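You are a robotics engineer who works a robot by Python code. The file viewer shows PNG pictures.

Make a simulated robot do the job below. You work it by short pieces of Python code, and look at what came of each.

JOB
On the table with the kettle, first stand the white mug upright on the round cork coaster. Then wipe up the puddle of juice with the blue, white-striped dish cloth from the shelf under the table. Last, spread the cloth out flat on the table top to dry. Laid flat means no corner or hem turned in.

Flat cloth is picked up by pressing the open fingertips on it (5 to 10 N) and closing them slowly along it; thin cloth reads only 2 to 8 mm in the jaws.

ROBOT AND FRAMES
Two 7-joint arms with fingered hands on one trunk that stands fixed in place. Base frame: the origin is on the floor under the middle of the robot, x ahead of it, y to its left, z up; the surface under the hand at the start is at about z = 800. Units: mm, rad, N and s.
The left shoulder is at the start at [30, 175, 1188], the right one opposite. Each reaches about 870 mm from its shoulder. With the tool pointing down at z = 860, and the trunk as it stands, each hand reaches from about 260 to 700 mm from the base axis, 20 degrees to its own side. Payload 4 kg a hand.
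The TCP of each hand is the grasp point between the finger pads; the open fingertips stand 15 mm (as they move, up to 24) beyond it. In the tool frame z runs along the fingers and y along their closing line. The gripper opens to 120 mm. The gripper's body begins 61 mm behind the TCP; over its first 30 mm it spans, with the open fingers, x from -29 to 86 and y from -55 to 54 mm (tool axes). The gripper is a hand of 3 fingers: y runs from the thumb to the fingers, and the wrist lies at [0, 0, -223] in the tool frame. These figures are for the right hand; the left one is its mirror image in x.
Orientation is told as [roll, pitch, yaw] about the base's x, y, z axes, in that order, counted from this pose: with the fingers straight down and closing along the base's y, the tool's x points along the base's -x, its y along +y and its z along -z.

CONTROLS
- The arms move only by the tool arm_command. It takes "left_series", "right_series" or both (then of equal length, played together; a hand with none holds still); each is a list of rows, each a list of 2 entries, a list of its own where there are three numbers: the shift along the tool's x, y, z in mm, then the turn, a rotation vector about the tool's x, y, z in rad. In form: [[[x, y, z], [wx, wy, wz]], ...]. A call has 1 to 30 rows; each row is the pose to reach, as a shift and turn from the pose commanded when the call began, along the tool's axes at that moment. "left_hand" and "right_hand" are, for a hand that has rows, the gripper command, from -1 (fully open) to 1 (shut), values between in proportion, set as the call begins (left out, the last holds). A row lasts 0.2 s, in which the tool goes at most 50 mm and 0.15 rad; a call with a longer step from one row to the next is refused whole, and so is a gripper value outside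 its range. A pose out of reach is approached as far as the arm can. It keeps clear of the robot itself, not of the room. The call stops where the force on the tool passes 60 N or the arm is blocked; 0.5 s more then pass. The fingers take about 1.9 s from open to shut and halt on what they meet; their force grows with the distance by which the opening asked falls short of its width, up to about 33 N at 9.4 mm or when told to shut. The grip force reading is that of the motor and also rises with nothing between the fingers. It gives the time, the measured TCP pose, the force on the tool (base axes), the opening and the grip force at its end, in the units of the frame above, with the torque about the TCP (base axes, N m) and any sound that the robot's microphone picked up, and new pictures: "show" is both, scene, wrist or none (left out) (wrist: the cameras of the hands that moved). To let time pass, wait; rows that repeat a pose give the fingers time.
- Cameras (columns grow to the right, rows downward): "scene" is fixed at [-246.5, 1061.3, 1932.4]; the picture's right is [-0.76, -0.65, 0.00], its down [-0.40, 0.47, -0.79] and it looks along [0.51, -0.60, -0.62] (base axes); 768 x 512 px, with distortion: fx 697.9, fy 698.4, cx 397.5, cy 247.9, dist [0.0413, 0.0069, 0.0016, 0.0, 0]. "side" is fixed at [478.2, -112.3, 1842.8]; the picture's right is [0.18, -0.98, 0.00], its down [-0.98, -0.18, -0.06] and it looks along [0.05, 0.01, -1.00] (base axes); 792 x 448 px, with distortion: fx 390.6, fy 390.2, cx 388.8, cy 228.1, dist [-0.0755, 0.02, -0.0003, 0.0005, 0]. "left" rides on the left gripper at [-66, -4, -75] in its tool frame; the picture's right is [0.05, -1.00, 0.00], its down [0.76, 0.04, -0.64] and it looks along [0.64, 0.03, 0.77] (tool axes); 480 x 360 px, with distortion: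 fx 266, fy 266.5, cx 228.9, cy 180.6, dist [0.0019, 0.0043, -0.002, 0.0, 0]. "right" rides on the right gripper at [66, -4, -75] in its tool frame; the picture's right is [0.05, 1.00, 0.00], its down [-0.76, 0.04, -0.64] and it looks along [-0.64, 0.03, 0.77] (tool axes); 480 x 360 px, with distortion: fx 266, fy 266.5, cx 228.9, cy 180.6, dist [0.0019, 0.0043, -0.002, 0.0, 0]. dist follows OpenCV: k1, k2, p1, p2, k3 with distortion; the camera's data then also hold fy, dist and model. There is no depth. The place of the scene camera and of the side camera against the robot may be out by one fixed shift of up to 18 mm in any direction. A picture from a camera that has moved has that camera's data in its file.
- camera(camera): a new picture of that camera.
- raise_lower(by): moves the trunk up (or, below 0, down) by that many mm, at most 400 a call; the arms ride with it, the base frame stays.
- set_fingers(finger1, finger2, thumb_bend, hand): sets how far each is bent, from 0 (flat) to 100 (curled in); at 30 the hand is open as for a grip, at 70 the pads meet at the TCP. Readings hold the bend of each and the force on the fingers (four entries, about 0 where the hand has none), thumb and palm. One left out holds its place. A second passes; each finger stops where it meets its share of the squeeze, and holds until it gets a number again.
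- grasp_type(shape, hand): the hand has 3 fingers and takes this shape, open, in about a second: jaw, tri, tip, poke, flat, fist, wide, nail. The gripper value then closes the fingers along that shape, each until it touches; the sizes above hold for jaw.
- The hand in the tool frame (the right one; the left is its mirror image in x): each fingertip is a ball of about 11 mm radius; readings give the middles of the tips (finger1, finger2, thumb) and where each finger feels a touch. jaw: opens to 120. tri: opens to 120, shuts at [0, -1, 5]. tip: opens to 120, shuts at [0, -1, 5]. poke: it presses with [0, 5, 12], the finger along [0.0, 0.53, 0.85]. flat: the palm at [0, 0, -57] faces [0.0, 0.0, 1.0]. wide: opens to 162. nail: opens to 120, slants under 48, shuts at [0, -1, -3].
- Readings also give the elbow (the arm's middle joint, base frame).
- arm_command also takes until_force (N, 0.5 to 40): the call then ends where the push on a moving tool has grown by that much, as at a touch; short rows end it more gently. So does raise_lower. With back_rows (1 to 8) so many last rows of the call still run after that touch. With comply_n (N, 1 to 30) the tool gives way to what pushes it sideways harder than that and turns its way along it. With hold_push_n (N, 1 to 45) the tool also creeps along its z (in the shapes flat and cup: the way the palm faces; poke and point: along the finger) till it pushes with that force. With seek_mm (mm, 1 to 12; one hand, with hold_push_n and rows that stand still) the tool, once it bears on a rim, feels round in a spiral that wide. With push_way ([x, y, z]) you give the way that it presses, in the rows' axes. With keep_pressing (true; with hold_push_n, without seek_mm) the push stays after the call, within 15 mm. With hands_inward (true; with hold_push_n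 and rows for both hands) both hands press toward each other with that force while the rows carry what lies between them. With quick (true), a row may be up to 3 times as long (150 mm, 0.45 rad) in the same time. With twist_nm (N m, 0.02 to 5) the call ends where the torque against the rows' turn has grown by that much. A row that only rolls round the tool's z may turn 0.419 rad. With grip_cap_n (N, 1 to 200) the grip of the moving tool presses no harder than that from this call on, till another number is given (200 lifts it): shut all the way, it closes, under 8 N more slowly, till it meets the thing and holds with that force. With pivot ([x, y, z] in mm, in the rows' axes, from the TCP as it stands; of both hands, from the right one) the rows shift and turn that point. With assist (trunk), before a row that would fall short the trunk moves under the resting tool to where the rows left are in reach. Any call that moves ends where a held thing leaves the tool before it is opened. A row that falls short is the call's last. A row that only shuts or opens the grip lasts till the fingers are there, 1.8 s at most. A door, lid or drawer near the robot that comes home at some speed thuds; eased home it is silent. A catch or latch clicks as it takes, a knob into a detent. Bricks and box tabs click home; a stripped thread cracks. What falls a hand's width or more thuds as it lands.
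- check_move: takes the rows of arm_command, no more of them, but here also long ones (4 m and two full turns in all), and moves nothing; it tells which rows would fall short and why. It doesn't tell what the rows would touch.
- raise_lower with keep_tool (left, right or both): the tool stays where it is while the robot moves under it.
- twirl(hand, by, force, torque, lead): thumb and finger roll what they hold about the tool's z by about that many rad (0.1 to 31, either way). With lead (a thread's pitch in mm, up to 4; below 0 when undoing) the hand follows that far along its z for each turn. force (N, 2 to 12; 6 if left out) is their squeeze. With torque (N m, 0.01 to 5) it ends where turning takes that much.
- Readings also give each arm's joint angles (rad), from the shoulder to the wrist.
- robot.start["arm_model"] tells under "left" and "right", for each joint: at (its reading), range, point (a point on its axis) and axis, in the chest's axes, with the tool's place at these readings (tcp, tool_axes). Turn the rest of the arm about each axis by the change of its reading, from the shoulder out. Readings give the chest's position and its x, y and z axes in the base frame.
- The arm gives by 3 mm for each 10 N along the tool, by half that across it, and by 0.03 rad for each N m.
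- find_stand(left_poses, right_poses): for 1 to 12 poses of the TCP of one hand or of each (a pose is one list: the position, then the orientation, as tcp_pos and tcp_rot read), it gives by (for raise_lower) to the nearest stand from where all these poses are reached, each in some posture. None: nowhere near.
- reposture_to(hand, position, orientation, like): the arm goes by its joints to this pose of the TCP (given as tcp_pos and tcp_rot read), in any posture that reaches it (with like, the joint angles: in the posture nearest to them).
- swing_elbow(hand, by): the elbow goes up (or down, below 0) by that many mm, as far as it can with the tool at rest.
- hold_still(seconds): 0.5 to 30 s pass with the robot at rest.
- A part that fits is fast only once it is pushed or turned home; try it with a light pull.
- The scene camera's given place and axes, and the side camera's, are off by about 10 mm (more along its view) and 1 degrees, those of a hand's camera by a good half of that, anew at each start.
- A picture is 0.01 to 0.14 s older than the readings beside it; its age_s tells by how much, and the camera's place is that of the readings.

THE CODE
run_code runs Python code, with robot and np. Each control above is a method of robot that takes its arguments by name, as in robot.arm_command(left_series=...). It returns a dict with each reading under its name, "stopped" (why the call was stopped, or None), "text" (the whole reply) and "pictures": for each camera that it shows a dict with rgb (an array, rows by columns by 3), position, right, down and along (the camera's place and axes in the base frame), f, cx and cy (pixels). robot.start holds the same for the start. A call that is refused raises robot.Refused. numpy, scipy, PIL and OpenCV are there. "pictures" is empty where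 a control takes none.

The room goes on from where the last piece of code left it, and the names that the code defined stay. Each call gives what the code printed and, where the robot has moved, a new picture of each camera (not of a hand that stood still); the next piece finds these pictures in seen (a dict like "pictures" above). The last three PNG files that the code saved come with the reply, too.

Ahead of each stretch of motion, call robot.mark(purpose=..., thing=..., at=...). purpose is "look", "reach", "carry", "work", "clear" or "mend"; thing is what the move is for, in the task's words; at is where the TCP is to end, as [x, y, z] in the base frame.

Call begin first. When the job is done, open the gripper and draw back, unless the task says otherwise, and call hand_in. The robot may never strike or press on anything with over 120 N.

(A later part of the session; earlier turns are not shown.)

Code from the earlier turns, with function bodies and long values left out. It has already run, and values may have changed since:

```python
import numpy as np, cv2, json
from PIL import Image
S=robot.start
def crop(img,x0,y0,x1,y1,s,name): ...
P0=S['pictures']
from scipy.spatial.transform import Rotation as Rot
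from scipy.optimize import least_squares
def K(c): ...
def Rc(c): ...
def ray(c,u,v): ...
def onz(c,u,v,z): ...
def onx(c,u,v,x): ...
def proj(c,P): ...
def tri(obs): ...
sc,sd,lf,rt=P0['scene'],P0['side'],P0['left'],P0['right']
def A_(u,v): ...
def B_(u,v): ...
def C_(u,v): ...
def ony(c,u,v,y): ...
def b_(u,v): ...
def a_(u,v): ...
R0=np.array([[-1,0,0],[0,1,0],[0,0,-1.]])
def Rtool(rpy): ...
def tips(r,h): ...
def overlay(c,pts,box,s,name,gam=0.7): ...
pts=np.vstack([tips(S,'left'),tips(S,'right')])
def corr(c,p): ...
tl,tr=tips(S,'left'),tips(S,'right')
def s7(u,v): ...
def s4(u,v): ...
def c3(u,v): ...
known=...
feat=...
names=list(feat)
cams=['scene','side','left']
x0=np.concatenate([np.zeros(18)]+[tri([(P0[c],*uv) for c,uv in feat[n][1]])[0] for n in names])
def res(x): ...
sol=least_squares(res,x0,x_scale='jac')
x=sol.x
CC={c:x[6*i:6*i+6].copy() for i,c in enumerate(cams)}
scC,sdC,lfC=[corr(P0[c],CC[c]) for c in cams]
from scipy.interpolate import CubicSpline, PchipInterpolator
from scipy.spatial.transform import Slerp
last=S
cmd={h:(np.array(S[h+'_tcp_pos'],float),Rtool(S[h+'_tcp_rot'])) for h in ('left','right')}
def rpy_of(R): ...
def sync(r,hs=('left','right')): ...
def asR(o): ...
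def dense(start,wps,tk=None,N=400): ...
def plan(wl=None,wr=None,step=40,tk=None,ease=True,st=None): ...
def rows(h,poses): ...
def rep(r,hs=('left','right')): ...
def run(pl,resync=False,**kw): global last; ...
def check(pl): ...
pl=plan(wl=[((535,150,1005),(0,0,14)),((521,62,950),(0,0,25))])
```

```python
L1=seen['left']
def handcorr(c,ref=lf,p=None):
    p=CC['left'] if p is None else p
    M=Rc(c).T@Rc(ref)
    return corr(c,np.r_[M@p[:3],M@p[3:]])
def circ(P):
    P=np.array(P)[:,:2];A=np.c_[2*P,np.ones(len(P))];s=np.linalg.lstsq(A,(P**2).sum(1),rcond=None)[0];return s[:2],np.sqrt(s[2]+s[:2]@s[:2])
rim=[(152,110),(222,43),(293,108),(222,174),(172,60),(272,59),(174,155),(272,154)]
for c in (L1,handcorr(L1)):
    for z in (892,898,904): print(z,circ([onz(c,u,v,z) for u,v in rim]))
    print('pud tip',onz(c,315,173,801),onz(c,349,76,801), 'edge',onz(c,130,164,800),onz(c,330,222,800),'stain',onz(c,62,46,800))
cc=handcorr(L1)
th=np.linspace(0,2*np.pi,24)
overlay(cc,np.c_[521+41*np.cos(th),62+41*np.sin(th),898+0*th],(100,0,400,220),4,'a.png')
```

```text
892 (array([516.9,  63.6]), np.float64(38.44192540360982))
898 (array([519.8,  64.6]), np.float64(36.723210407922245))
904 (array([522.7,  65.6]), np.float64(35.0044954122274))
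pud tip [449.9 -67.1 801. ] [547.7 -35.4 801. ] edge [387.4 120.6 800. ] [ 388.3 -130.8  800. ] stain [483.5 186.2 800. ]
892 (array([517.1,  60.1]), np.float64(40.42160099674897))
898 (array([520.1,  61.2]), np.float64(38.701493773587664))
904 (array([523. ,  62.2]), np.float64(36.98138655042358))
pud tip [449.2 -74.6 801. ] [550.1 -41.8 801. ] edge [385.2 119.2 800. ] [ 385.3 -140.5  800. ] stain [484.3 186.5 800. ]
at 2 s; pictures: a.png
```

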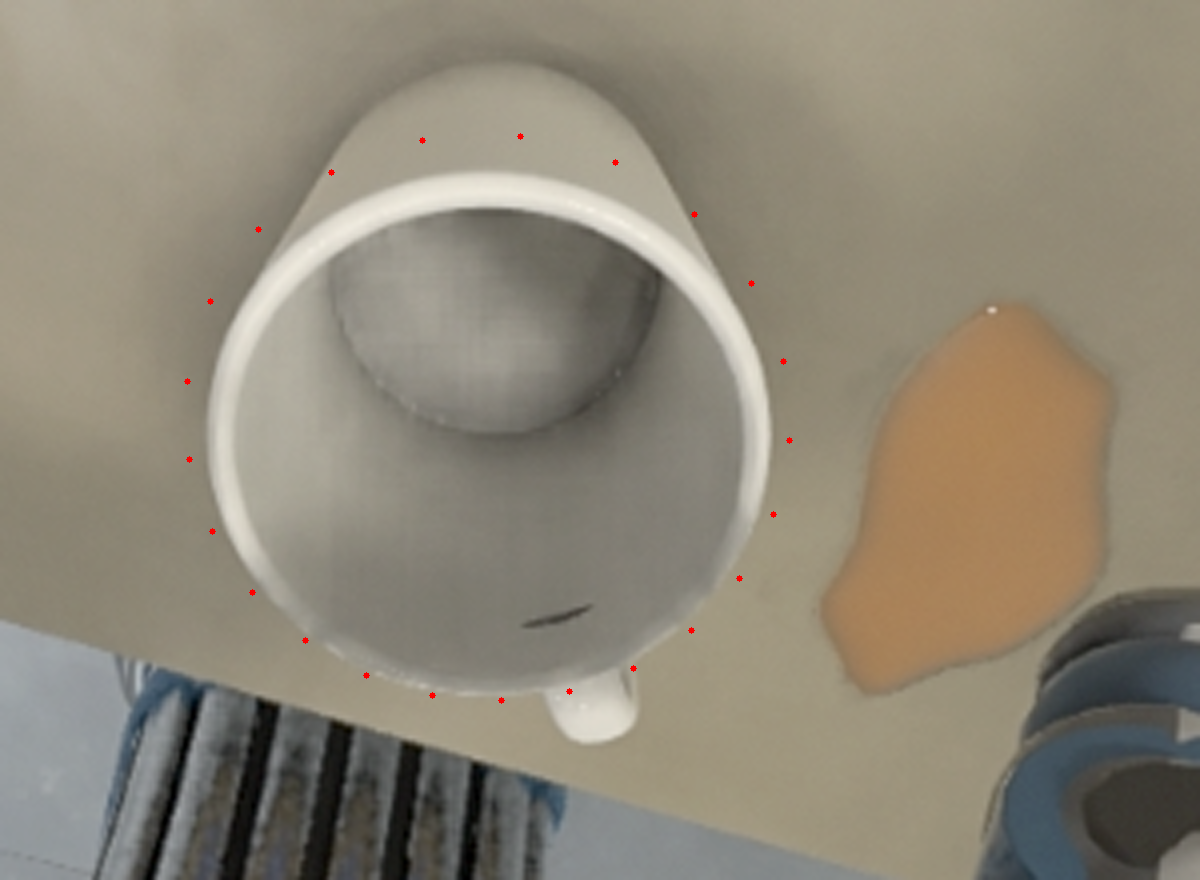

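```python
robot.mark(purpose='reach',thing='white mug',at=[520,62,862])
pl=plan(wl=[((520,62,862),(0,0,25))],step=30)
r=run(pl,left_hand=-0.85)
r=run({'left':[cmd['left']]},left_hand=1,grip_cap_n=20)
print(r['left_fingertips'],r['left_finger forces'],r['left_moment'])
```

```text
t 3.4 stopped: None chest [0.6, -0.1, 1186.8]
  left [520.0, 61.0, 860.6] [ 0.   0.1 24.6] F [-0.4, -0.6, 0.2] open 111.1 grip 0.0 elbow [332.0, 129.7, 1322.4]
  | left joints allow a turn about the tool's z of: [5.934, -1.396]
t 5.5 stopped: None chest [0.6, -0.2, 1186.8]
  left [519.9, 61.2, 860.7] [ 0.   0.1 24.6] F [0.2, 0.5, 0.1] open 72.0 grip 19.7 elbow [332.0, 129.7, 1322.4]
  | left joints allow a turn about the tool's z of: [5.934, -1.396]
[[-14.9, 44.9, 4.7], [15.2, 43.6, 5.0], [0.9, -49.2, 2.9]] [1.1, 0.8, 0.0, 0.1, 2.1, 0.0] [0.01, 0.04, -0.06]
at 6 s; pictures: scene, left, side
```

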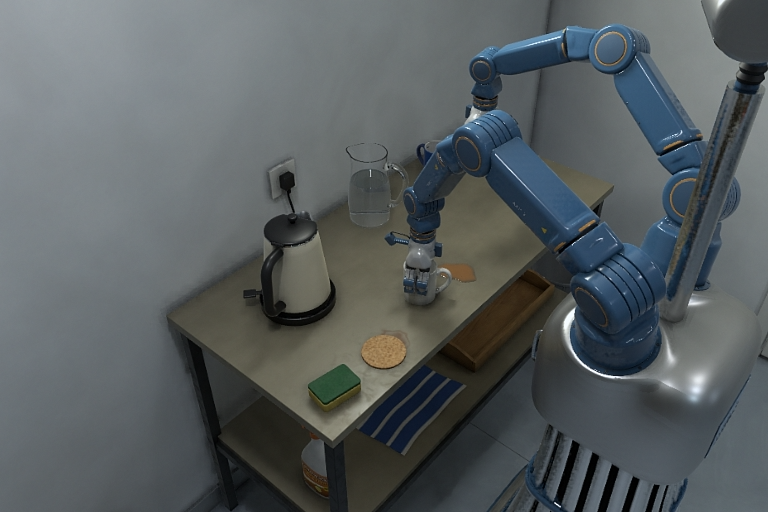

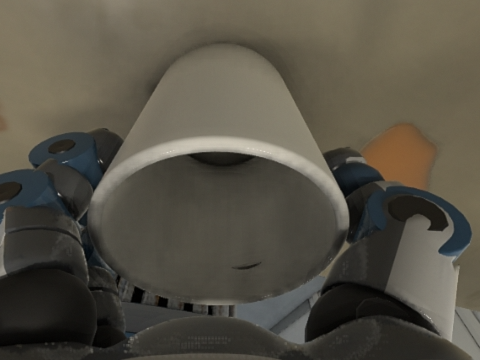

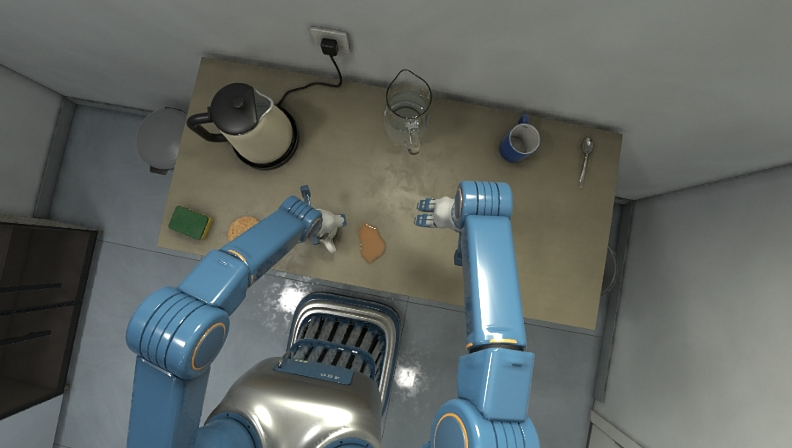

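```python
r=robot.camera(camera='left'); print(r['text']); print(last['text'])
```

```text
taken
t: 5.5
left_tcp_pos: [519.9, 61.2, 860.7]
left_tcp_rot: [0.0, 0.001, 0.43]
left_wrist_force: [0.2, 0.5, 0.1]
left_mean force: [0.06, -0.17, -0.07]
left_moment: [0.01, 0.04, -0.06]
left_opening: 72.0
left_grasp_force: 19.7
left_shape: jaw
left_bend: [47.0, 48.0, 45.0]
left_finger forces: [1.1, 0.8, 0.0, 0.1, 2.1, 0.0]
left_fingertips: [[-14.9, 44.9, 4.7], [15.2, 43.6, 5.0], [0.9, -49.2, 2.9]]
left_touch: [[-14.2, 36.8, 4.6], [13.0, 34.1, 5.1], [-1.8, -40.2, 3.7]]
left_joint angles: [-0.321, 1.129, -0.257, 1.524, -0.199, 0.583, 2.375]
left_elbow: [332.0, 129.7, 1322.4]
right_tcp_pos: [579.0, -242.1, 1053.0]
right_tcp_rot: [0.0, 0.0, -0.001]
right_wrist_force: [-0.3, -0.8, 0.6]
right_mean force: [-0.16, -0.21, -0.18]
right_moment: [0.02, 0.01, 0.05]
right_opening: 120.2
right_grasp_force: 0.1
right_shape: jaw
right_bend: [30.0, 30.0, 30.0]
right_finger forces: [0.0, 0.0, 0.2, 0.1, 0.0, 0.0]
right_fingertips: [[15.3, 70.3, 4.5], [-14.9, 70.1, 5.0], [-0.3, -72.3, 3.5]]
right_joint angles: [0.098, 0.777, 0.066, 1.262, -0.442, 1.126, -1.424]
right_elbow: [287.0, -268.6, 1379.6]
left joints allow a turn about the tool's z of: [5.934, -1.396]
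trunk travel left (down, up): [-250.0, 290.0]
chest position: [0.6, -0.2, 1186.8]
chest axes: [[1.0, 0.0, -0.0005], [0.0, 1.0, 0.0001], [0.0005, -0.0001, 1.0]]
at 6 s; pictures: none, as the robot has not moved
```

```python
robot.mark(purpose='carry',thing='white mug',at=[466,260,867])
Rm=asR((0,0,25))
pl={'left':[(np.array(p,float),Rm) for p in [(520,62,862),(520,62,865),(520,63,874),(519,67,888),(516,76,898)]]}
r=run(pl,left_hand=1,grip_cap_n=30)
print(r['left_fingertips'],r['left_finger forces'],r['left_moment'],r.get('left_mean force'))
```

```text
t 7.0 stopped: None chest [0.8, -0.1, 1186.8]
  left [516.5, 76.7, 899.7] [ 0.   0.1 24.6] F [-0.5, -0.1, -3.5] open 62.3 grip 30.1 elbow [320.7, 141.5, 1349.0]
  | left joints allow a turn about the tool's z of: [5.934, -1.571]
[[-20.2, 45.3, 5.3], [18.3, 32.3, 2.9], [0.1, -45.0, 2.9]] [20.2, 8.7, 0.0, 0.0, 24.7, 0.0] [-0.02, 0.06, -0.01] None
at 7 s; pictures: scene, left, side
```

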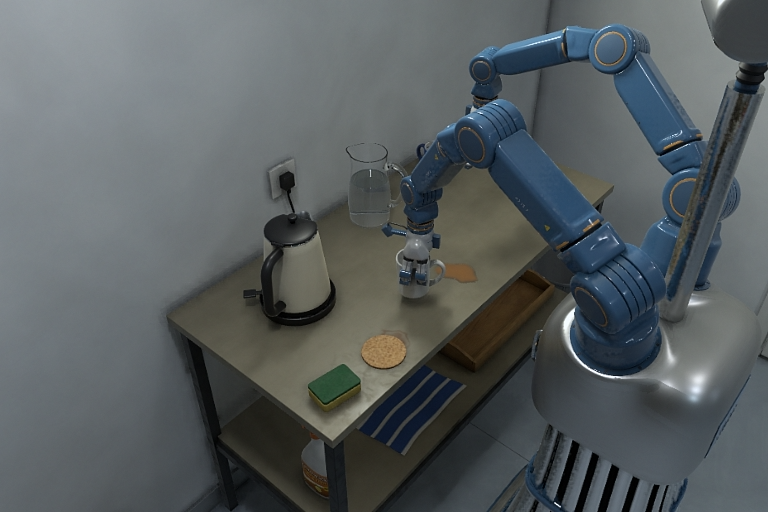

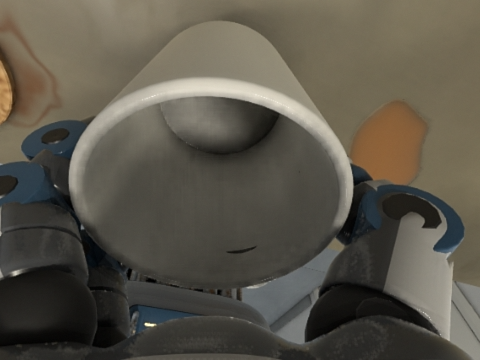

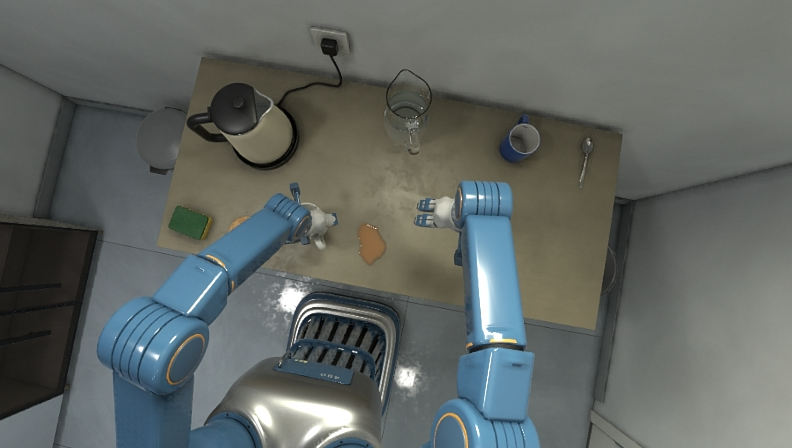

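```python
L2=seen['left']; r2=last
crop((255*(L2['rgb']/255.)**0.7).astype(np.uint8),40,0,400,310,3,'a.png')
crop(seen['scene']['rgb'],370,210,470,320,8,'b.png')
print(last['left_touch'])
```

```text
[[-19.2, 38.4, 4.6], [13.2, 26.2, 3.4], [-1.8, -36.9, 2.5]]
at 7 s; pictures: a.png, b.png
```

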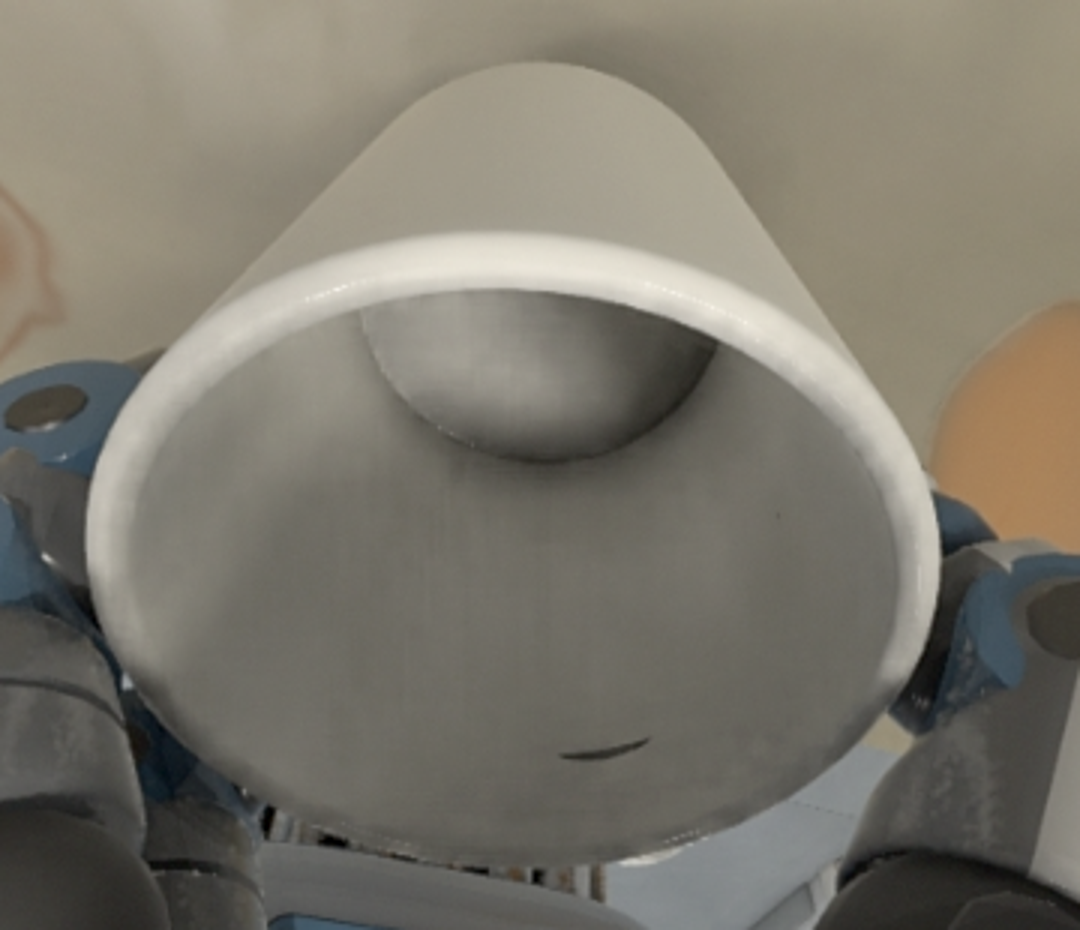

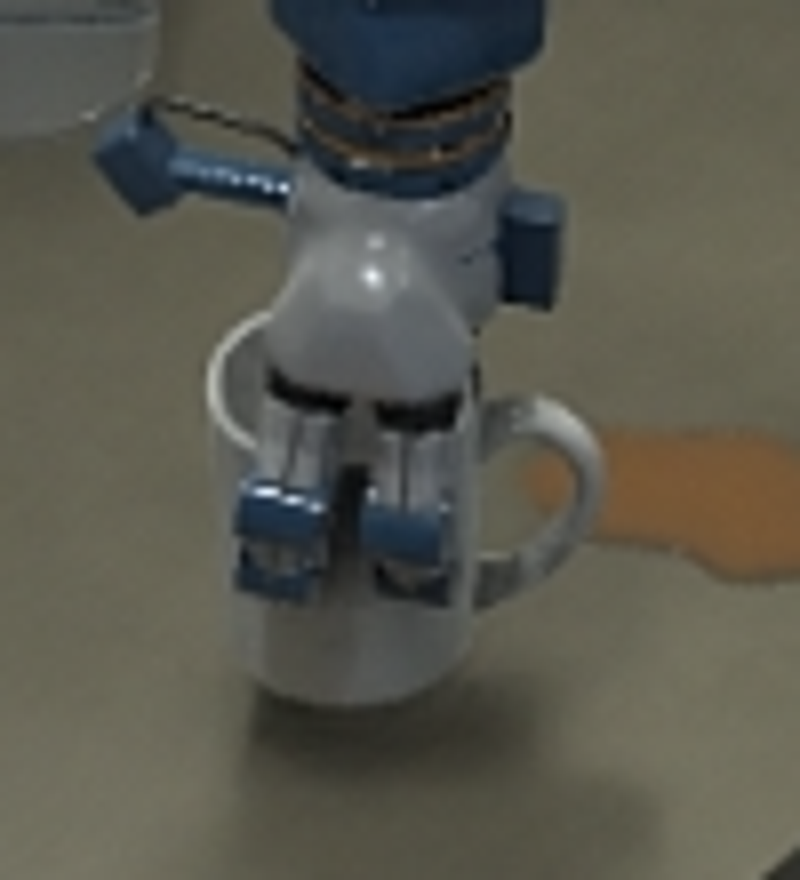

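```python
print('touch circle',circ(np.array(r2['left_touch'])))
c=handcorr(L2); Rt=Rtool(r2['left_tcp_rot']); pt=np.array(r2['left_tcp_pos'])
def q3(u,v): return (40+(u+.5)/3-.5,(v+.5)/3-.5)
rimpx=[q3(*p) for p in [(86,540),(130,395),(230,303),(370,245),(500,231),(650,250),(790,310),(890,415),(941,560),(900,695),(760,815),(560,862),(330,830),(170,745)]]
basepx=[q3(*p) for p in [(440,88),(490,68),(540,62),(600,71),(660,100)]]
def mugres(x,c=c,rimpx=rimpx,basepx=basepx,r=39.,H=95):
    ax=np.array([x[3],x[4],1.]);ax/=np.linalg.norm(ax);out=[]
    for pts,cen,rr,w in ((rimpx,x[:3],r,1),(basepx,x[:3]-ax*H,r-1,.5)):
        for u,v in pts:
            o,d=ray(c,u,v);t=((cen-o)@ax)/(d@ax);out.append(w*(np.linalg.norm(o+t*d-cen)-rr))
    return out
for cam in (L2,c):
    s=least_squares(lambda x:mugres(x,cam),np.r_[pt+[10,5,36],0,0]); print(Rt.T@(s.x[:3]-pt),np.degrees(s.x[3:]),np.std(s.fun))
    s=least_squares(lambda x:mugres(x,cam if False else (L1 if cam is L2 else handcorr(L1)),rim,[(224,16),(205,20),(243,21)]),np.r_[520,62,898,0,0.]); print('  before',s.x[:3],np.degrees(s.x[3:]),np.std(s.fun))
```

```text
touch circle (array([-15.3,  -0.4]), np.float64(38.954537791760735))
[ -9.4   3.4 -23.4] [2.6 0.3] 0.4720875282586362
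  before [515.7  63.  888.9] [ 2.2 -0.4] 0.3569772254716099
[-11.8   0.1 -30.2] [2.6 0.5] 0.47208752787236646
  before [519.3  60.7 895.8] [ 2.2 -0.2] 0.35697722571828666
at 7 s; pictures: none, as the robot has not moved
```

```python
robot.mark(purpose='carry',thing='white mug',at=[455,254.5,870])
pl=plan(wl=[((485,165,905),(0,0,25)),((459,243,897),(0,0,25)),((455,254.5,884),(0,0,25))],step=35)
r=run(pl,show='wrist')
print(r['left_fingertips'],r['left_finger forces'],r['left_touch'],circ(np.array(r['left_touch'])))
c=handcorr(r['pictures']['left'])
overlay(c,np.c_[467+50*np.cos(th),260+50*np.sin(th),805+0*th],(100,0,360,140),4,'a.png')
```

```text
t 9.1 stopped: None chest [2.1, -0.2, 1187.1]
  left [455.5, 253.4, 884.9] [ 0.   0.1 24.6] F [-0.8, -0.2, -2.9] open 63.2 grip 29.6 elbow [298.0, 256.4, 1370.8]
  | left joints allow a turn about the tool's z of: [5.76, -2.094]
[[-16.0, 45.7, 4.7], [17.9, 33.4, 3.2], [0.1, -45.0, 2.9]] [22.0, 14.5, 0.1, 0.0, 25.3, 0.0] [[-15.1, 38.7, 3.9], [12.2, 28.6, 3.3], [-2.4, -36.8, 2.3]] (array([-13.9,   0.1]), np.float64(38.63031305624291))
at 9 s; pictures: scene, left, side, a.png
```

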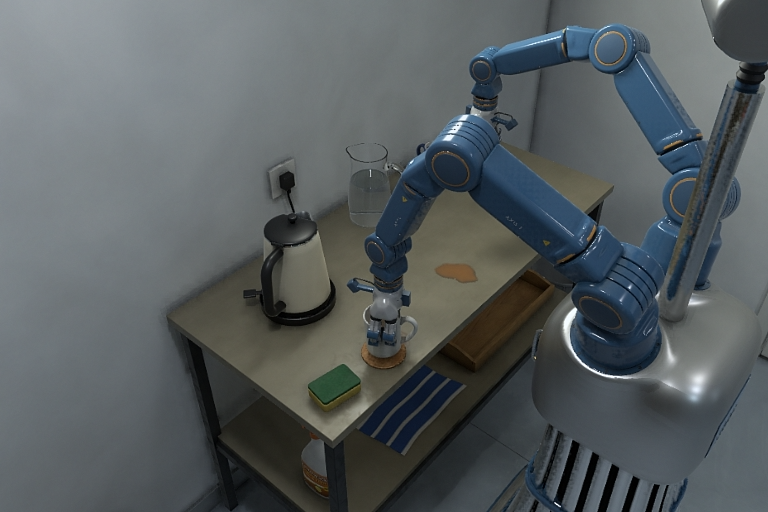

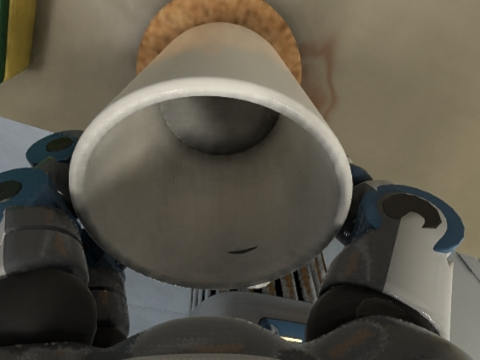

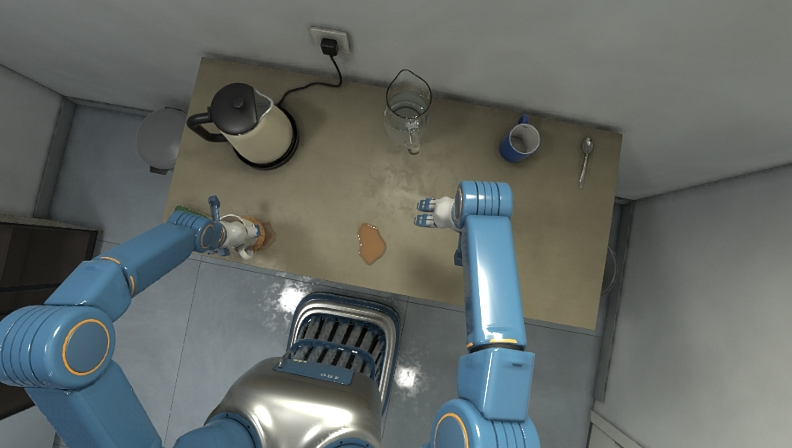

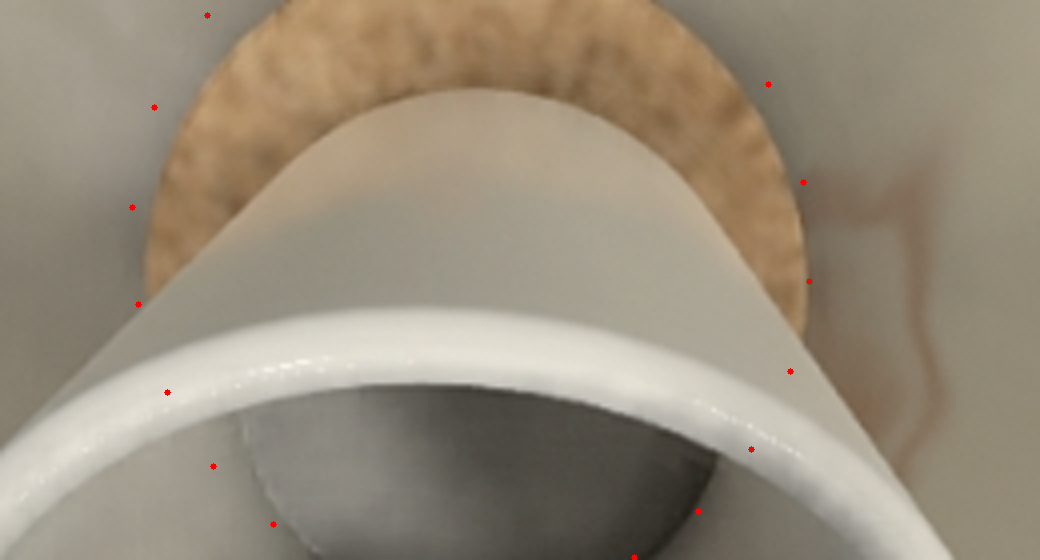

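```python
def q4(u,v): return (100+(u+.5)/4-.5,(v+.5)/4-.5)
cp=[q4(*p) for p in [(146,280),(160,190),(205,90),(280,3),(670,2),(745,85),(793,185),(808,290)]]
cc_,rr=circ([onz(c,u,v,805) for u,v in cp]); print('coaster',cc_,rr)
s=least_squares(lambda x:mugres(x,c),np.r_[np.array(last['left_tcp_pos'])+[10,5,30],0,0]); ax=np.r_[s.x[3:],1]
base=s.x[:3]-95*ax/np.linalg.norm(ax); print('mug rim',s.x[:3],'base',base)
d=np.clip(cc_-(base[:2]+s.x[:2])/2,-5,5); print(d)
p=cmd['left'][0]+np.r_[d,0]
pl={'left':[(np.r_[p[:2],z],Rm) for z in (879,875,872,869,866,863)]}
r=run(pl,until_force=4,resync=True)
```

```text
coaster [463.6 257.4] 49.50528545478851
mug rim [467.3 258.4 915. ] base [462.8 257.5 820.1]
[-1.5 -0.5]
t 10.7 stopped: stopped in row 6 (left hand): the force on the tool changed by as much as was asked; the commanded pose now lies on the row's line, as far along as the tool got chest [2.0, -0.3, 1187.1]
  left [453.0, 253.5, 870.3] [-0.1  0.1 24.9] F [-0.1, -0.8, -2.1] open 63.2 grip 30.2 elbow [305.7, 252.7, 1364.6]
  | left joints allow a turn about the tool's z of: [5.76, -2.094] | stopped in row 6 (left hand): the force on the tool changed by as much as was asked; the commanded pose now lies on the row's line, as far along as the tool got
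at 11 s; pictures: scene, left, side
```

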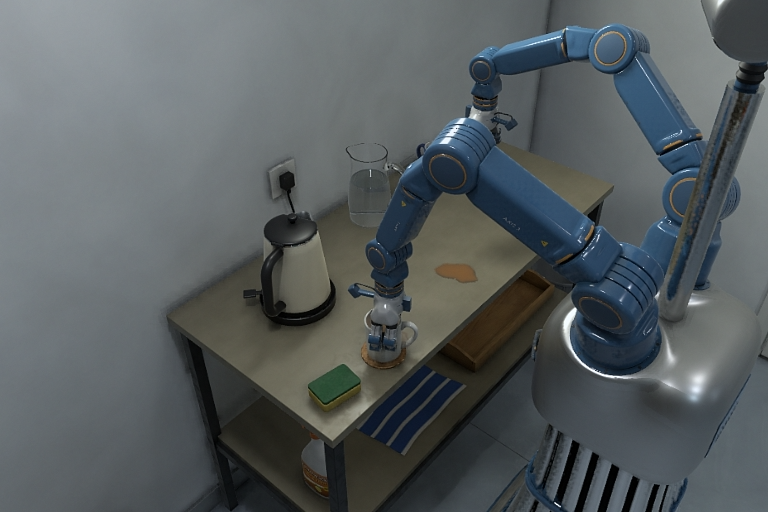

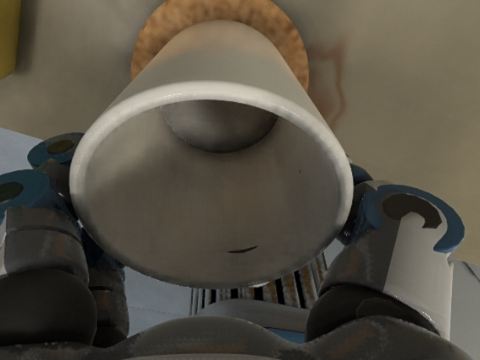

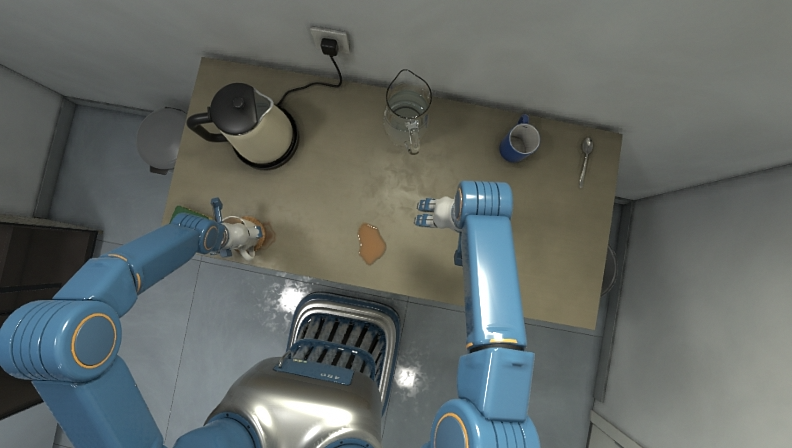

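```python
AM=S['arm_model']
def fk(h,q,chest=(1,0,1187)):
    m=AM[h];R=np.eye(3);t=np.zeros(3);pts=[];axs=[]
    for i in range(7):
        p=np.array(m['point'][i]);a=np.array(m['axis'][i]);a=a/np.linalg.norm(a)
        pts.append(R@p+t);axs.append(R@a)
        Ri=Rot.from_rotvec(a*(q[i]-m['at'][i])).as_matrix()
        t=t+R@(p-Ri@p);R=R@Ri
    ch=np.array(chest,float)
    return R@np.array(m['tcp'])+t+ch,R@np.array(m['tool_axes']).T,np.array(pts)+ch,np.array(axs)
p,R,pts,_=fk('left',last['left_joint angles'],last['chest position']);print(p,np.degrees(rpy_of(R)),pts[3])
def swivel(h,pts):
    s,e,w=pts[1],pts[3],pts[5];n=(w-s)/np.linalg.norm(w-s)
    up=np.array([0,0,1.]);up=up-n*(up@n);up/=np.linalg.norm(up);out=np.cross(up,n)*(1 if h=='left' else -1)
    return np.degrees(np.arctan2((e-s)@out,(e-s)@up))
def ik(h,p,R,sw,q0,chest):
    rg=np.array(AM[h]['range'])
    def f(q):
        pp,RR,pts,_=fk(h,q,chest)
        return np.r_[pp-p,300*Rot.from_matrix(RR@R.T).as_rotvec(),0.3*(swivel(h,pts)-sw)]
    s=least_squares(f,np.clip(q0,rg[:,0]+.02,rg[:,1]-.02),bounds=(rg[:,0]+.01,rg[:,1]-.01),max_nfev=60)
    return s.x,np.linalg.norm(s.fun[:6])
def boxd(P,lo,hi): return np.linalg.norm(np.maximum(np.maximum(np.array(lo)-P,P-np.array(hi)),0),axis=1)
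def clear(h,q,chest):
    p,R,pts,_=fk(h,q,chest);u=np.linspace(0,1,15)[:,None]
    out=[]
    for a,b,rad in ((pts[1],pts[3],65),(pts[3],pts[5],55),(pts[5],p-R[:,2]*80,50)):
        P=a+u*(b-a); out.append(boxd(P,(386,-702,735),(927,499,800)).min()-rad)
    return np.array(out)
for h in ('left','right'): print(h,swivel(h,fk(h,last[h+'_joint angles'])[2]))
print('base front',onz(sdC,345,293,0),onz(sdC,345,293,250),onz(sdC,345,293,400))
np.set_printoptions(precision=2)
low=(1,0,938)
for h,p in (('left',(480,170,388)),('right',(490,-65,388))):
  for pitch in (0,-25):
    for yaw in ((0,90,-90) ):
      R=Rot.from_euler('y',np.radians(pitch)).as_matrix()@asR((0,0,yaw))
      q=np.array(AM[h]['at'])
      for sw in (30,60,80,100,120):
        q,e=ik(h,np.array(p,float),R,sw,q,low);pts=fk(h,q,low)[2]
        if sw>=60: print(h,pitch,yaw,sw,'err %.1f'%e,'sw %.0f'%swivel(h,pts),q,pts[3].round(),clear(h,q,low).round())
```

```text
[456.  252.6 870.9] [-0.1 -0.  24.7] [ 305.3  251.6 1363.7]
left 6.405555286843024
right 22.98043390016024
base front [266.2  41.9   0. ] [296.1  19.9 250. ] [314.1   6.7 400. ]
left 0 0 60 err 0.0 sw 60 [ 0.58  1.64  0.51  1.28 -1.64  0.78  2.45] [316. 312. 831.] [ 11. -55.  74.]
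left 0 0 80 err 0.0 sw 80 [ 0.74  1.76  0.77  1.28 -1.88  0.99  2.4 ] [285. 332. 788.] [ 36. -26.  74.]
left 0 0 100 err 0.0 sw 100 [ 0.87  1.91  1.02  1.28 -2.11  1.19  2.3 ] [252. 332. 743.] [69.  6. 74.]
left 0 0 120 err 0.1 sw 115 [ 0.94  2.05  1.21  1.28 -2.28  1.32  2.2 ] [228. 320. 710.] [95. 26. 74.]
left 0 90 60 err 2.1 sw -3 [-0.03  1.6  -0.4   1.29  0.2   0.27  2.99] [362. 163. 897.] [ 35. -55.  74.]
left 0 90 80 err 2.8 sw -3 [-0.03  1.6  -0.39  1.29  0.19  0.27  2.99] [362. 164. 897.] [ 35. -55.  74.]
left 0 90 100 err 3.4 sw -3 [-0.03  1.6  -0.39  1.29  0.19  0.27  2.99] [363. 165. 897.] [ 35. -55.  74.]
left 0 90 120 err 4.1 sw -3 [-0.02  1.6  -0.39  1.29  0.18  0.27  2.99] [363. 167. 897.] [ 35. -55.  74.]
left 0 -90 60 err 0.0 sw 60 [ 0.58  1.64  0.51  1.28 -1.64  0.78  0.88] [316. 312. 831.] [ 11. -55.  74.]
left 0 -90 80 err 0.0 sw 80 [ 0.74  1.76  0.77  1.28 -1.88  0.99  0.83] [285. 332. 788.] [ 36. -27.  74.]
left 0 -90 100 err 0.0 sw 100 [ 0.87  1.91  1.02  1.28 -2.11  1.19  0.73] [252. 332. 743.] [69.  6. 74.]
left 0 -90 120 err 0.1 sw 115 [ 0.94  2.05  1.21  1.28 -2.28  1.32  0.63] [228. 320. 710.] [95. 26. 74.]
left -25 0 60 err 0.0 sw 60 [ 0.7   1.61  0.42  1.6   0.49 -0.72  0.18] [294. 348. 825.] [31. -1. 95.]
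left -25 0 80 err 0.0 sw 80 [ 0.91  1.74  0.65  1.6   0.49 -0.84 -0.14] [247. 373. 778.] [74. 31. 95.]
left -25 0 100 err 0.0 sw 100 [ 1.09  1.9   0.86  1.6   0.44 -0.96 -0.44] [198. 374. 727.] [123.  62.  95.]
left -25 0 120 err 0.1 sw 115 [ 1.21  2.05  1.01  1.6   0.38 -1.03 -0.66] [161. 358. 690.] [164.  78.  95.]
left -25 90 60 err 0.0 sw 60 [ 0.7   1.61  0.42  1.6   0.49 -0.72  1.75] [294. 348. 825.] [31. -1. 95.]
left -25 90 80 err 0.0 sw 80 [ 0.9   1.74  0.65  1.6   0.49 -0.84  1.43] [248. 373. 778.] [73. 31. 95.]
left -25 90 100 err 0.0 sw 100 [ 1.09  1.9   0.86  1.6   0.44 -0.96  1.13] [198. 374. 727.] [123.  62.  95.]
left -25 90 120 err 0.1 sw 115 [ 1.2   2.05  1.01  1.6   0.38 -1.03  0.91] [161. 358. 690.] [164.  78.  95.]
left -25 -90 60 err 0.0 sw 60 [ 0.7   1.61  0.42  1.6   0.49 -0.72 -1.39] [294. 348. 825.] [31. -1. 95.]
left -25 -90 80 err 0.0 sw 80 [ 0.91  1.74  0.65  1.6   0.49 -0.84 -1.71] [248. 373. 778.] [73. 31. 95.]
left -25 -90 100 err 0.0 sw 100 [ 1.09  1.9   0.86  1.6   0.44 -0.96 -2.01] [198. 374. 727.] [123.  62.  95.]
left -25 -90 120 err 0.1 sw 115 [ 1.21  2.05  1.01  1.6   0.38 -1.03 -2.23] [161. 358. 690.] [164.  78.  95.]
right 0 0 60 err 0.0 sw 60 [ 0.33  1.74  0.49  1.16 -1.55  0.79 -0.57] [ 341. -230.  826.] [-13. -55.  74.]
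right 0 0 80 err 0.0 sw 80 [ 0.49  1.85  0.75  1.16 -1.82  0.99 -0.6 ] [ 319. -253.  787.] [  2. -42.  74.]
right 0 0 100 err 0.0 sw 100 [ 0.61  1.99  1.01  1.16 -2.07  1.17 -0.68] [ 291. -259.  746.] [ 30. -10.  74.]
right 0 0 120 err 0.3 sw 108 [ 0.65  2.05  1.11  1.16 -2.17  1.24 -0.73] [ 279. -258.  730.] [42.  2. 74.]
right 0 90 60 err 0.0 sw 60 [ 0.33  1.74  0.49  1.16 -1.55  0.79 -2.14] [ 341. -230.  826.] [-13. -55.  74.]
right 0 90 80 err 0.0 sw 80 [ 0.49  1.85  0.75  1.16 -1.82  0.99 -2.17] [ 319. -253.  787.] [  2. -42.  74.]
right 0 90 100 err 0.0 sw 100 [ 0.61  1.99  1.01  1.16 -2.07  1.17 -2.25] [ 291. -259.  746.] [ 30. -10.  74.]
right 0 90 120 err 0.3 sw 108 [ 0.65  2.05  1.11  1.16 -2.17  1.24 -2.3 ] [ 279. -258.  730.] [42.  2. 74.]
right 0 -90 60 err 0.0 sw 60 [ 0.33  1.74  0.49  1.16 -1.55  0.79  1.  ] [ 341. -230.  826.] [-13. -55.  74.]
right 0 -90 80 err 0.0 sw 80 [ 0.49  1.85  0.75  1.16 -1.82  0.99  0.97] [ 319. -253.  787.] [  2. -42.  74.]
right 0 -90 100 err 0.0 sw 100 [ 0.61  1.99  1.01  1.16 -2.07  1.17  0.89] [ 291. -260.  746.] [ 30. -10.  74.]
right 0 -90 120 err 0.3 sw 108 [ 0.65  2.05  1.11  1.16 -2.17  1.24  0.84] [ 279. -258.  730.] [42.  2. 74.]
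right -25 0 60 err 0.0 sw 60 [ 0.41  1.71  0.39  1.5   0.61 -0.78 -2.82] [ 334. -257.  824.] [ -8. -27.  95.]
right -25 0 80 err 0.3 sw 73 [ 0.54  1.78  0.54  1.5   0.57 -0.87 -2.99] [ 314. -281.  795.] [  7. -10.  95.]
right -25 0 100 err 1.2 sw 73 [ 0.55  1.78  0.54  1.51  0.56 -0.88 -2.99] [ 313. -282.  794.] [ 8. -9. 96.]
right -25 0 120 err 2.1 sw 74 [ 0.55  1.78  0.55  1.51  0.56 -0.88 -2.99] [ 312. -283.  793.] [ 9. -8. 96.]
right -25 90 60 err 0.0 sw 60 [ 0.41  1.71  0.39  1.5  -2.53  0.78 -1.24] [ 334. -257.  824.] [ -8. -27.  95.]
right -25 90 80 err 0.0 sw 80 [ 0.61  1.82  0.62  1.5  -2.6   0.92 -1.52] [ 300. -291.  778.] [21.  2. 95.]
right -25 90 100 err 0.0 sw 100 [ 0.79  1.97  0.82  1.5  -2.7   1.04 -1.78] [ 257. -304.  729.] [64. 41. 95.]
right -25 90 120 err 0.2 sw 109 [ 0.87  2.05  0.91  1.51 -2.75  1.08 -1.9 ] [ 237. -303.  708.] [87. 56. 95.]
right -25 -90 60 err 0.0 sw 60 [ 0.41  1.71  0.39  1.5   0.61 -0.78 -1.24] [ 334. -257.  824.] [ -8. -27.  95.]
right -25 -90 80 err 0.0 sw 80 [ 0.61  1.82  0.62  1.5   0.54 -0.92 -1.52] [ 300. -291.  778.] [21.  2. 95.]
right -25 -90 100 err 0.0 sw 100 [ 0.79  1.97  0.82  1.5   0.44 -1.04 -1.78] [ 257. -304.  729.] [64. 41. 95.]
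right -25 -90 120 err 0.2 sw 109 [ 0.87  2.05  0.91  1.51  0.39 -1.08 -1.9 ] [ 237. -303.  707.] [87. 56. 95.]
at 11 s; pictures: none, as the robot has not moved
```

```python
def jac(h,q,chest):
    p,R,pts,ax=fk(h,q,chest); return p,R,np.vstack([np.cross(ax,p-pts).T/1000,ax.T])
def track(h,q,poses,chest,qn=None,k=0,sub=4):
    q=np.array(q,float);out=[];rg=np.array(AM[h]['range'])
    for i,(pt,Rt) in enumerate(poses):
        ch=chest[i] if np.ndim(chest)==2 else chest
        for it in range(sub):
            p,R,J=jac(h,q,ch);e=np.r_[(pt-p)/1000,Rot.from_matrix(Rt@R.T).as_rotvec()]/max(1,(sub-it-1))
            Ji=J.T@np.linalg.inv(J@J.T+1e-5*np.eye(6));dq=Ji@e
            if qn is not None: dq+=(np.eye(7)-Ji@J)@(qn-q)*k
            q=np.clip(q+dq,rg[:,0],rg[:,1])
        out.append(q.copy())
    return np.array(out)
st0={h:(np.array(S[h+'_tcp_pos'],float),Rtool(S[h+'_tcp_rot'])) for h in ('left','right')}
pl=plan(wl=[((535,150,1005),(0,0,14)),((521,62,950),(0,0,25)),((520,62,862),(0,0,25))],st=st0)['left']
q=track('left',S['left_joint angles'],pl,(1,0,1187))[-1];print(q,fk('left',q)[2][3],'obs [-0.321, 1.129, -0.257, 1.524, -0.199, 0.583, 2.375] [332.0, 129.7, 1322.4]')
pl=plan(wl=[((516,76,898),(0,0,25)),((459,243,897),(0,0,25)),((453,253.5,870),(0,0,25))],st={'left':pl[-1]})['left']
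q=track('left',q,pl,(1,0,1187))[-1];print(q,fk('left',q)[2][3],'obs',last['left_joint angles'],last['left_elbow'])
for pitch in (0,-15,-30):
    r=robot.find_stand(left_poses=[[470,165,390,0,np.radians(pitch),0]],right_poses=[[485,-62,390,0,np.radians(pitch),0]]); print(pitch,r['text'])
```

```text
[-0.31  1.13 -0.25  1.53 -0.22  0.58  2.39] [ 333.53  129.62 1321.92] obs [-0.321, 1.129, -0.257, 1.524, -0.199, 0.583, 2.375] [332.0, 129.7, 1322.4]
[ 0.02  0.85 -0.29  1.86 -0.33  0.39  2.1 ] [ 303.46  255.63 1363.34] obs [0.003, 0.857, -0.311, 1.857, -0.286, 0.394, 2.061] [305.7, 252.7, 1364.6]
0 by: -200.0
-15 by: -200.0
-30 by: -200.0
at 11 s; pictures: scene, side
```

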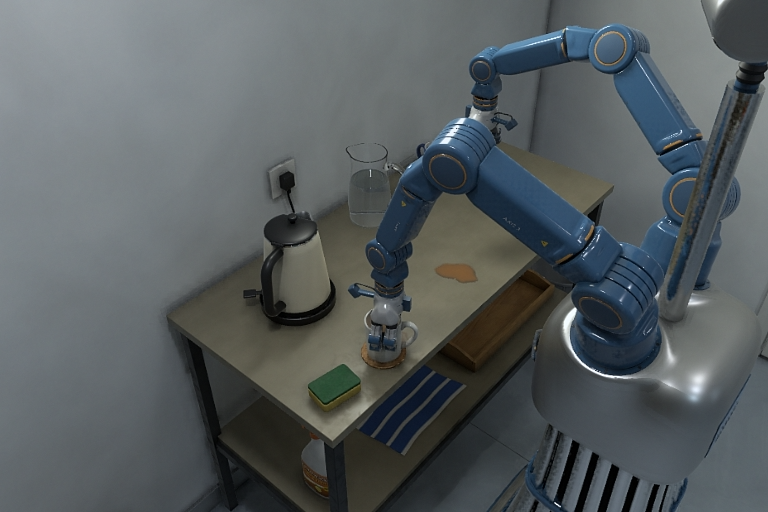

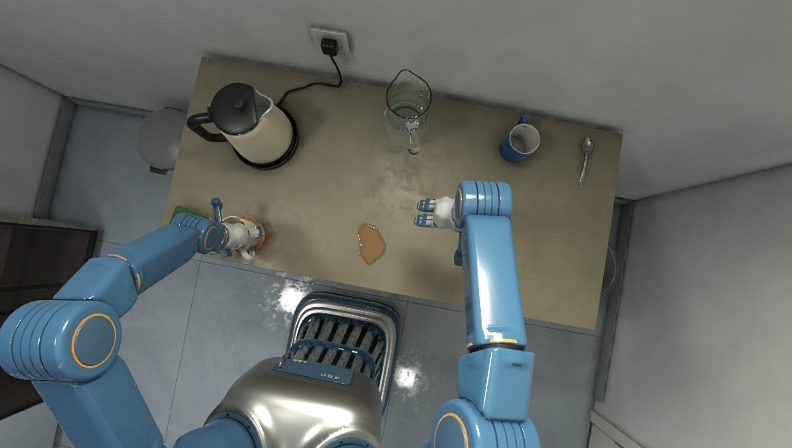

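```python
def clear(h,q,chest):
    p,R,pts,_=fk(h,q,chest);u=np.linspace(0,1,25)[:,None]
    out=[]
    for a,b,rad in ((pts[1],pts[3],52),(pts[3],pts[5],45),(pts[5],p-R[:,2]*80,45)):
        P=a+u*(b-a); out.append(min(boxd(P,(386,-702,773),(927,499,800)).min(),boxd(P,(404,-684,738),(909,481,775)).min())-rad)
    H=np.array([[x,y,z] for x in ((-100,35) if h=='left' else (-35,100)) for y in (-30,30) for z in (-140,-70)]+[[x,y,z] for x in (-32,32) for y in (-84,81) for z in (-60,15)])
    P=p+H@R.T; out.append(boxd(P,(386,-702,738),(927,499,800)).min())
    return np.array(out)
def Rp(pitch,yaw=0,roll=0): return Rot.from_euler('xyz',np.radians([roll,pitch,yaw])).as_matrix()@R0
like={}
for pitch in (0,-10,-20):
  for h,pg,pm,p0 in (('left',(470,160,388),(300,190,470),(275,215,660)),('right',(484,-60,388),(300,-110,470),(275,-190,660))):
    R=Rp(pitch);q=np.array(AM[h]['at'])
    for sw in (30,60,80,100):
        q,e=ik(h,np.array(pg,float),Rp(0),sw,q,low)
    q,e=ik(h,np.array(pg,float),R,100,q,low)
    pl=plan(**{'wl' if h=='left' else 'wr':[(np.array(pg)+[-60,0,30],R),(pm,Rp(0)),(p0,Rp(0))]},st={h:(np.array(pg,float),R)})[h]
    Q=track(h,q,pl,low); print(h,pitch,'grasp',q,clear(h,q,low).round())
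    for qq,(p,_) in list(zip(Q,pl))[1::2]: print('    ',p.round(),qq,'sw %.0f'%swivel(h,fk(h,qq,low)[2]),fk(h,qq,low)[2][3].round(),clear(h,qq,low).round())
    like[h,pitch]=Q[-1]
```

```text
left 0 grasp [ 0.88  1.91  1.    1.33 -2.13  1.19  2.35] [ 87.  31.  82. 210.]
     [417. 160. 414.] [ 1.01  1.85  0.95  1.64 -2.19  1.27  2.5 ] sw 100 [222. 373. 748.] [113.  36.  56. 184.]
     [346. 172. 441.] [ 1.18  1.76  0.87  1.96 -2.27  1.33  2.63] sw 99 [180. 415. 759.] [155.  49.  49. 157.]
     [294. 195. 488.] [ 1.31  1.64  0.87  2.22 -2.27  1.39  2.7 ] sw 96 [141. 452. 787.] [193.  67.  67. 110.]
     [280. 207. 564.] [ 1.35  1.51  1.02  2.42 -2.11  1.49  2.74] sw 94 [132. 475. 831.] [204.  61.  61.  35.]
     [275. 214. 641.] [ 1.36  1.38  1.24  2.54 -1.87  1.56  2.77] sw 93 [132. 488. 878.] [213.  83.  66.  11.]
right 0 grasp [ 0.61  1.99  1.    1.19 -2.08  1.18 -0.66] [ 48.  14.  82. 210.]
     [432. -60. 414.] [ 0.74  1.92  0.93  1.51 -2.15  1.26 -0.47] sw 101 [ 276. -302.  749.] [ 61.  21.  56. 184.]
     [360. -74. 439.] [ 0.89  1.85  0.85  1.85 -2.24  1.34 -0.29] sw 101 [ 249. -348.  753.] [ 87.  42.  43. 159.]
     [ 301. -109.  468.] [ 1.04  1.75  0.78  2.14 -2.29  1.4  -0.2 ] sw 99 [ 216. -396.  768.] [118.  68.  68. 139.]
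     [ 283. -144.  534.] [ 1.13  1.59  0.88  2.36 -2.19  1.46 -0.19] sw 95 [ 198. -436.  812.] [137.  59.  59.  93.]
     [ 276. -171.  605.] [ 1.19  1.43  1.06  2.51 -1.99  1.5  -0.2 ] sw 91 [ 182. -464.  864.] [162.  68.  65.  75.]
     [ 275. -190.  660.] [ 1.24  1.31  1.25  2.57 -1.79  1.52 -0.24] sw 89 [ 167. -479.  906.] [191.  93.  65.  75.]
left -10 grasp [ 0.97  1.9   0.94  1.49 -2.34  1.09  2.5 ] [109.  50.  86. 195.]
     [417. 160. 414.] [ 1.09  1.84  0.89  1.76 -2.42  1.19  2.63] sw 101 [200. 388. 743.] [136.  57.  62. 168.]
     [346. 172. 441.] [ 1.21  1.76  0.84  2.01 -2.39  1.3   2.69] sw 99 [168. 421. 757.] [166.  63.  63. 148.]
     [294. 195. 488.] [ 1.31  1.64  0.86  2.22 -2.27  1.39  2.7 ] sw 96 [143. 453. 789.] [191.  67.  67. 110.]
     [280. 207. 564.] [ 1.35  1.5   1.01  2.42 -2.11  1.48  2.74] sw 93 [133. 476. 833.] [203.  61.  61.  35.]
     [275. 214. 641.] [ 1.36  1.37  1.24  2.54 -1.86  1.55  2.78] sw 92 [133. 488. 881.] [213.  83.  66.  11.]
right -10 grasp [ 0.7   1.97  0.92  1.36 -2.31  1.1  -0.47] [ 62.  32.  86. 206.]
     [432. -60. 414.] [ 0.8   1.92  0.87  1.65 -2.39  1.22 -0.32] sw 101 [ 262. -318.  743.] [ 75.  42.  60. 180.]
     [360. -74. 439.] [ 0.92  1.85  0.81  1.92 -2.38  1.33 -0.22] sw 102 [ 240. -354.  749.] [ 96.  56.  56. 156.]
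     [ 301. -109.  468.] [ 1.05  1.75  0.78  2.14 -2.3   1.4  -0.2 ] sw 100 [ 214. -396.  767.] [120.  69.  69. 139.]
     [ 283. -144.  534.] [ 1.13  1.59  0.88  2.36 -2.19  1.46 -0.19] sw 95 [ 197. -436.  811.] [138.  59.  59.  93.]
     [ 276. -171.  605.] [ 1.2   1.44  1.06  2.51 -1.99  1.51 -0.21] sw 92 [ 181. -464.  862.] [162.  68.  65.  75.]
     [ 275. -190.  660.] [ 1.25  1.32  1.25  2.57 -1.79  1.53 -0.25] sw 90 [ 166. -479.  904.] [191.  93.  65.  75.]
left -20 grasp [ 1.05  1.9   0.87  1.6  -2.59  1.01  2.66] [131.  75.  96. 184.]
     [416. 160. 415.] [ 1.17  1.84  0.82  1.86 -2.68  1.13  2.75] sw 101 [177. 398. 736.] [160.  85.  86. 157.]
     [344. 173. 442.] [ 1.25  1.75  0.8   2.07 -2.5   1.26  2.75] sw 99 [158. 427. 758.] [176.  79.  79. 141.]
     [294. 194. 486.] [ 1.29  1.62  0.85  2.22 -2.26  1.37  2.72] sw 94 [147. 453. 793.] [187.  67.  67. 112.]
     [280. 207. 563.] [ 1.34  1.48  0.99  2.42 -2.11  1.45  2.76] sw 92 [138. 476. 839.] [200.  61.  61.  36.]
     [275. 214. 641.] [ 1.35  1.35  1.23  2.54 -1.86  1.52  2.79] sw 90 [136. 489. 890.] [214.  83.  66.  11.]
right -20 grasp [ 0.76  1.97  0.85  1.48 -2.57  1.06 -0.28] [ 76.  55.  96. 206.]
     [431. -60. 415.] [ 0.86  1.92  0.8   1.75 -2.65  1.2  -0.17] sw 102 [ 248. -328.  735.] [ 91.  70.  79. 180.]
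     [360. -74. 439.] [ 0.95  1.86  0.77  1.97 -2.52  1.33 -0.15] sw 103 [ 233. -359.  745.] [104.  74.  74. 156.]
     [ 301. -108.  468.] [ 1.04  1.75  0.78  2.14 -2.31  1.4  -0.19] sw 100 [ 215. -396.  767.] [120.  70.  70. 139.]
     [ 284. -144.  534.] [ 1.13  1.59  0.88  2.35 -2.19  1.46 -0.19] sw 95 [ 198. -436.  811.] [137.  59.  59.  93.]
     [ 276. -171.  605.] [ 1.19  1.43  1.06  2.51 -1.99  1.5  -0.21] sw 92 [ 182. -464.  863.] [162.  68.  65.  75.]
     [ 275. -190.  660.] [ 1.25  1.31  1.25  2.57 -1.79  1.52 -0.24] sw 90 [ 167. -479.  905.] [191.  93.  65.  75.]
at 11 s; pictures: none, as the robot has not moved
```

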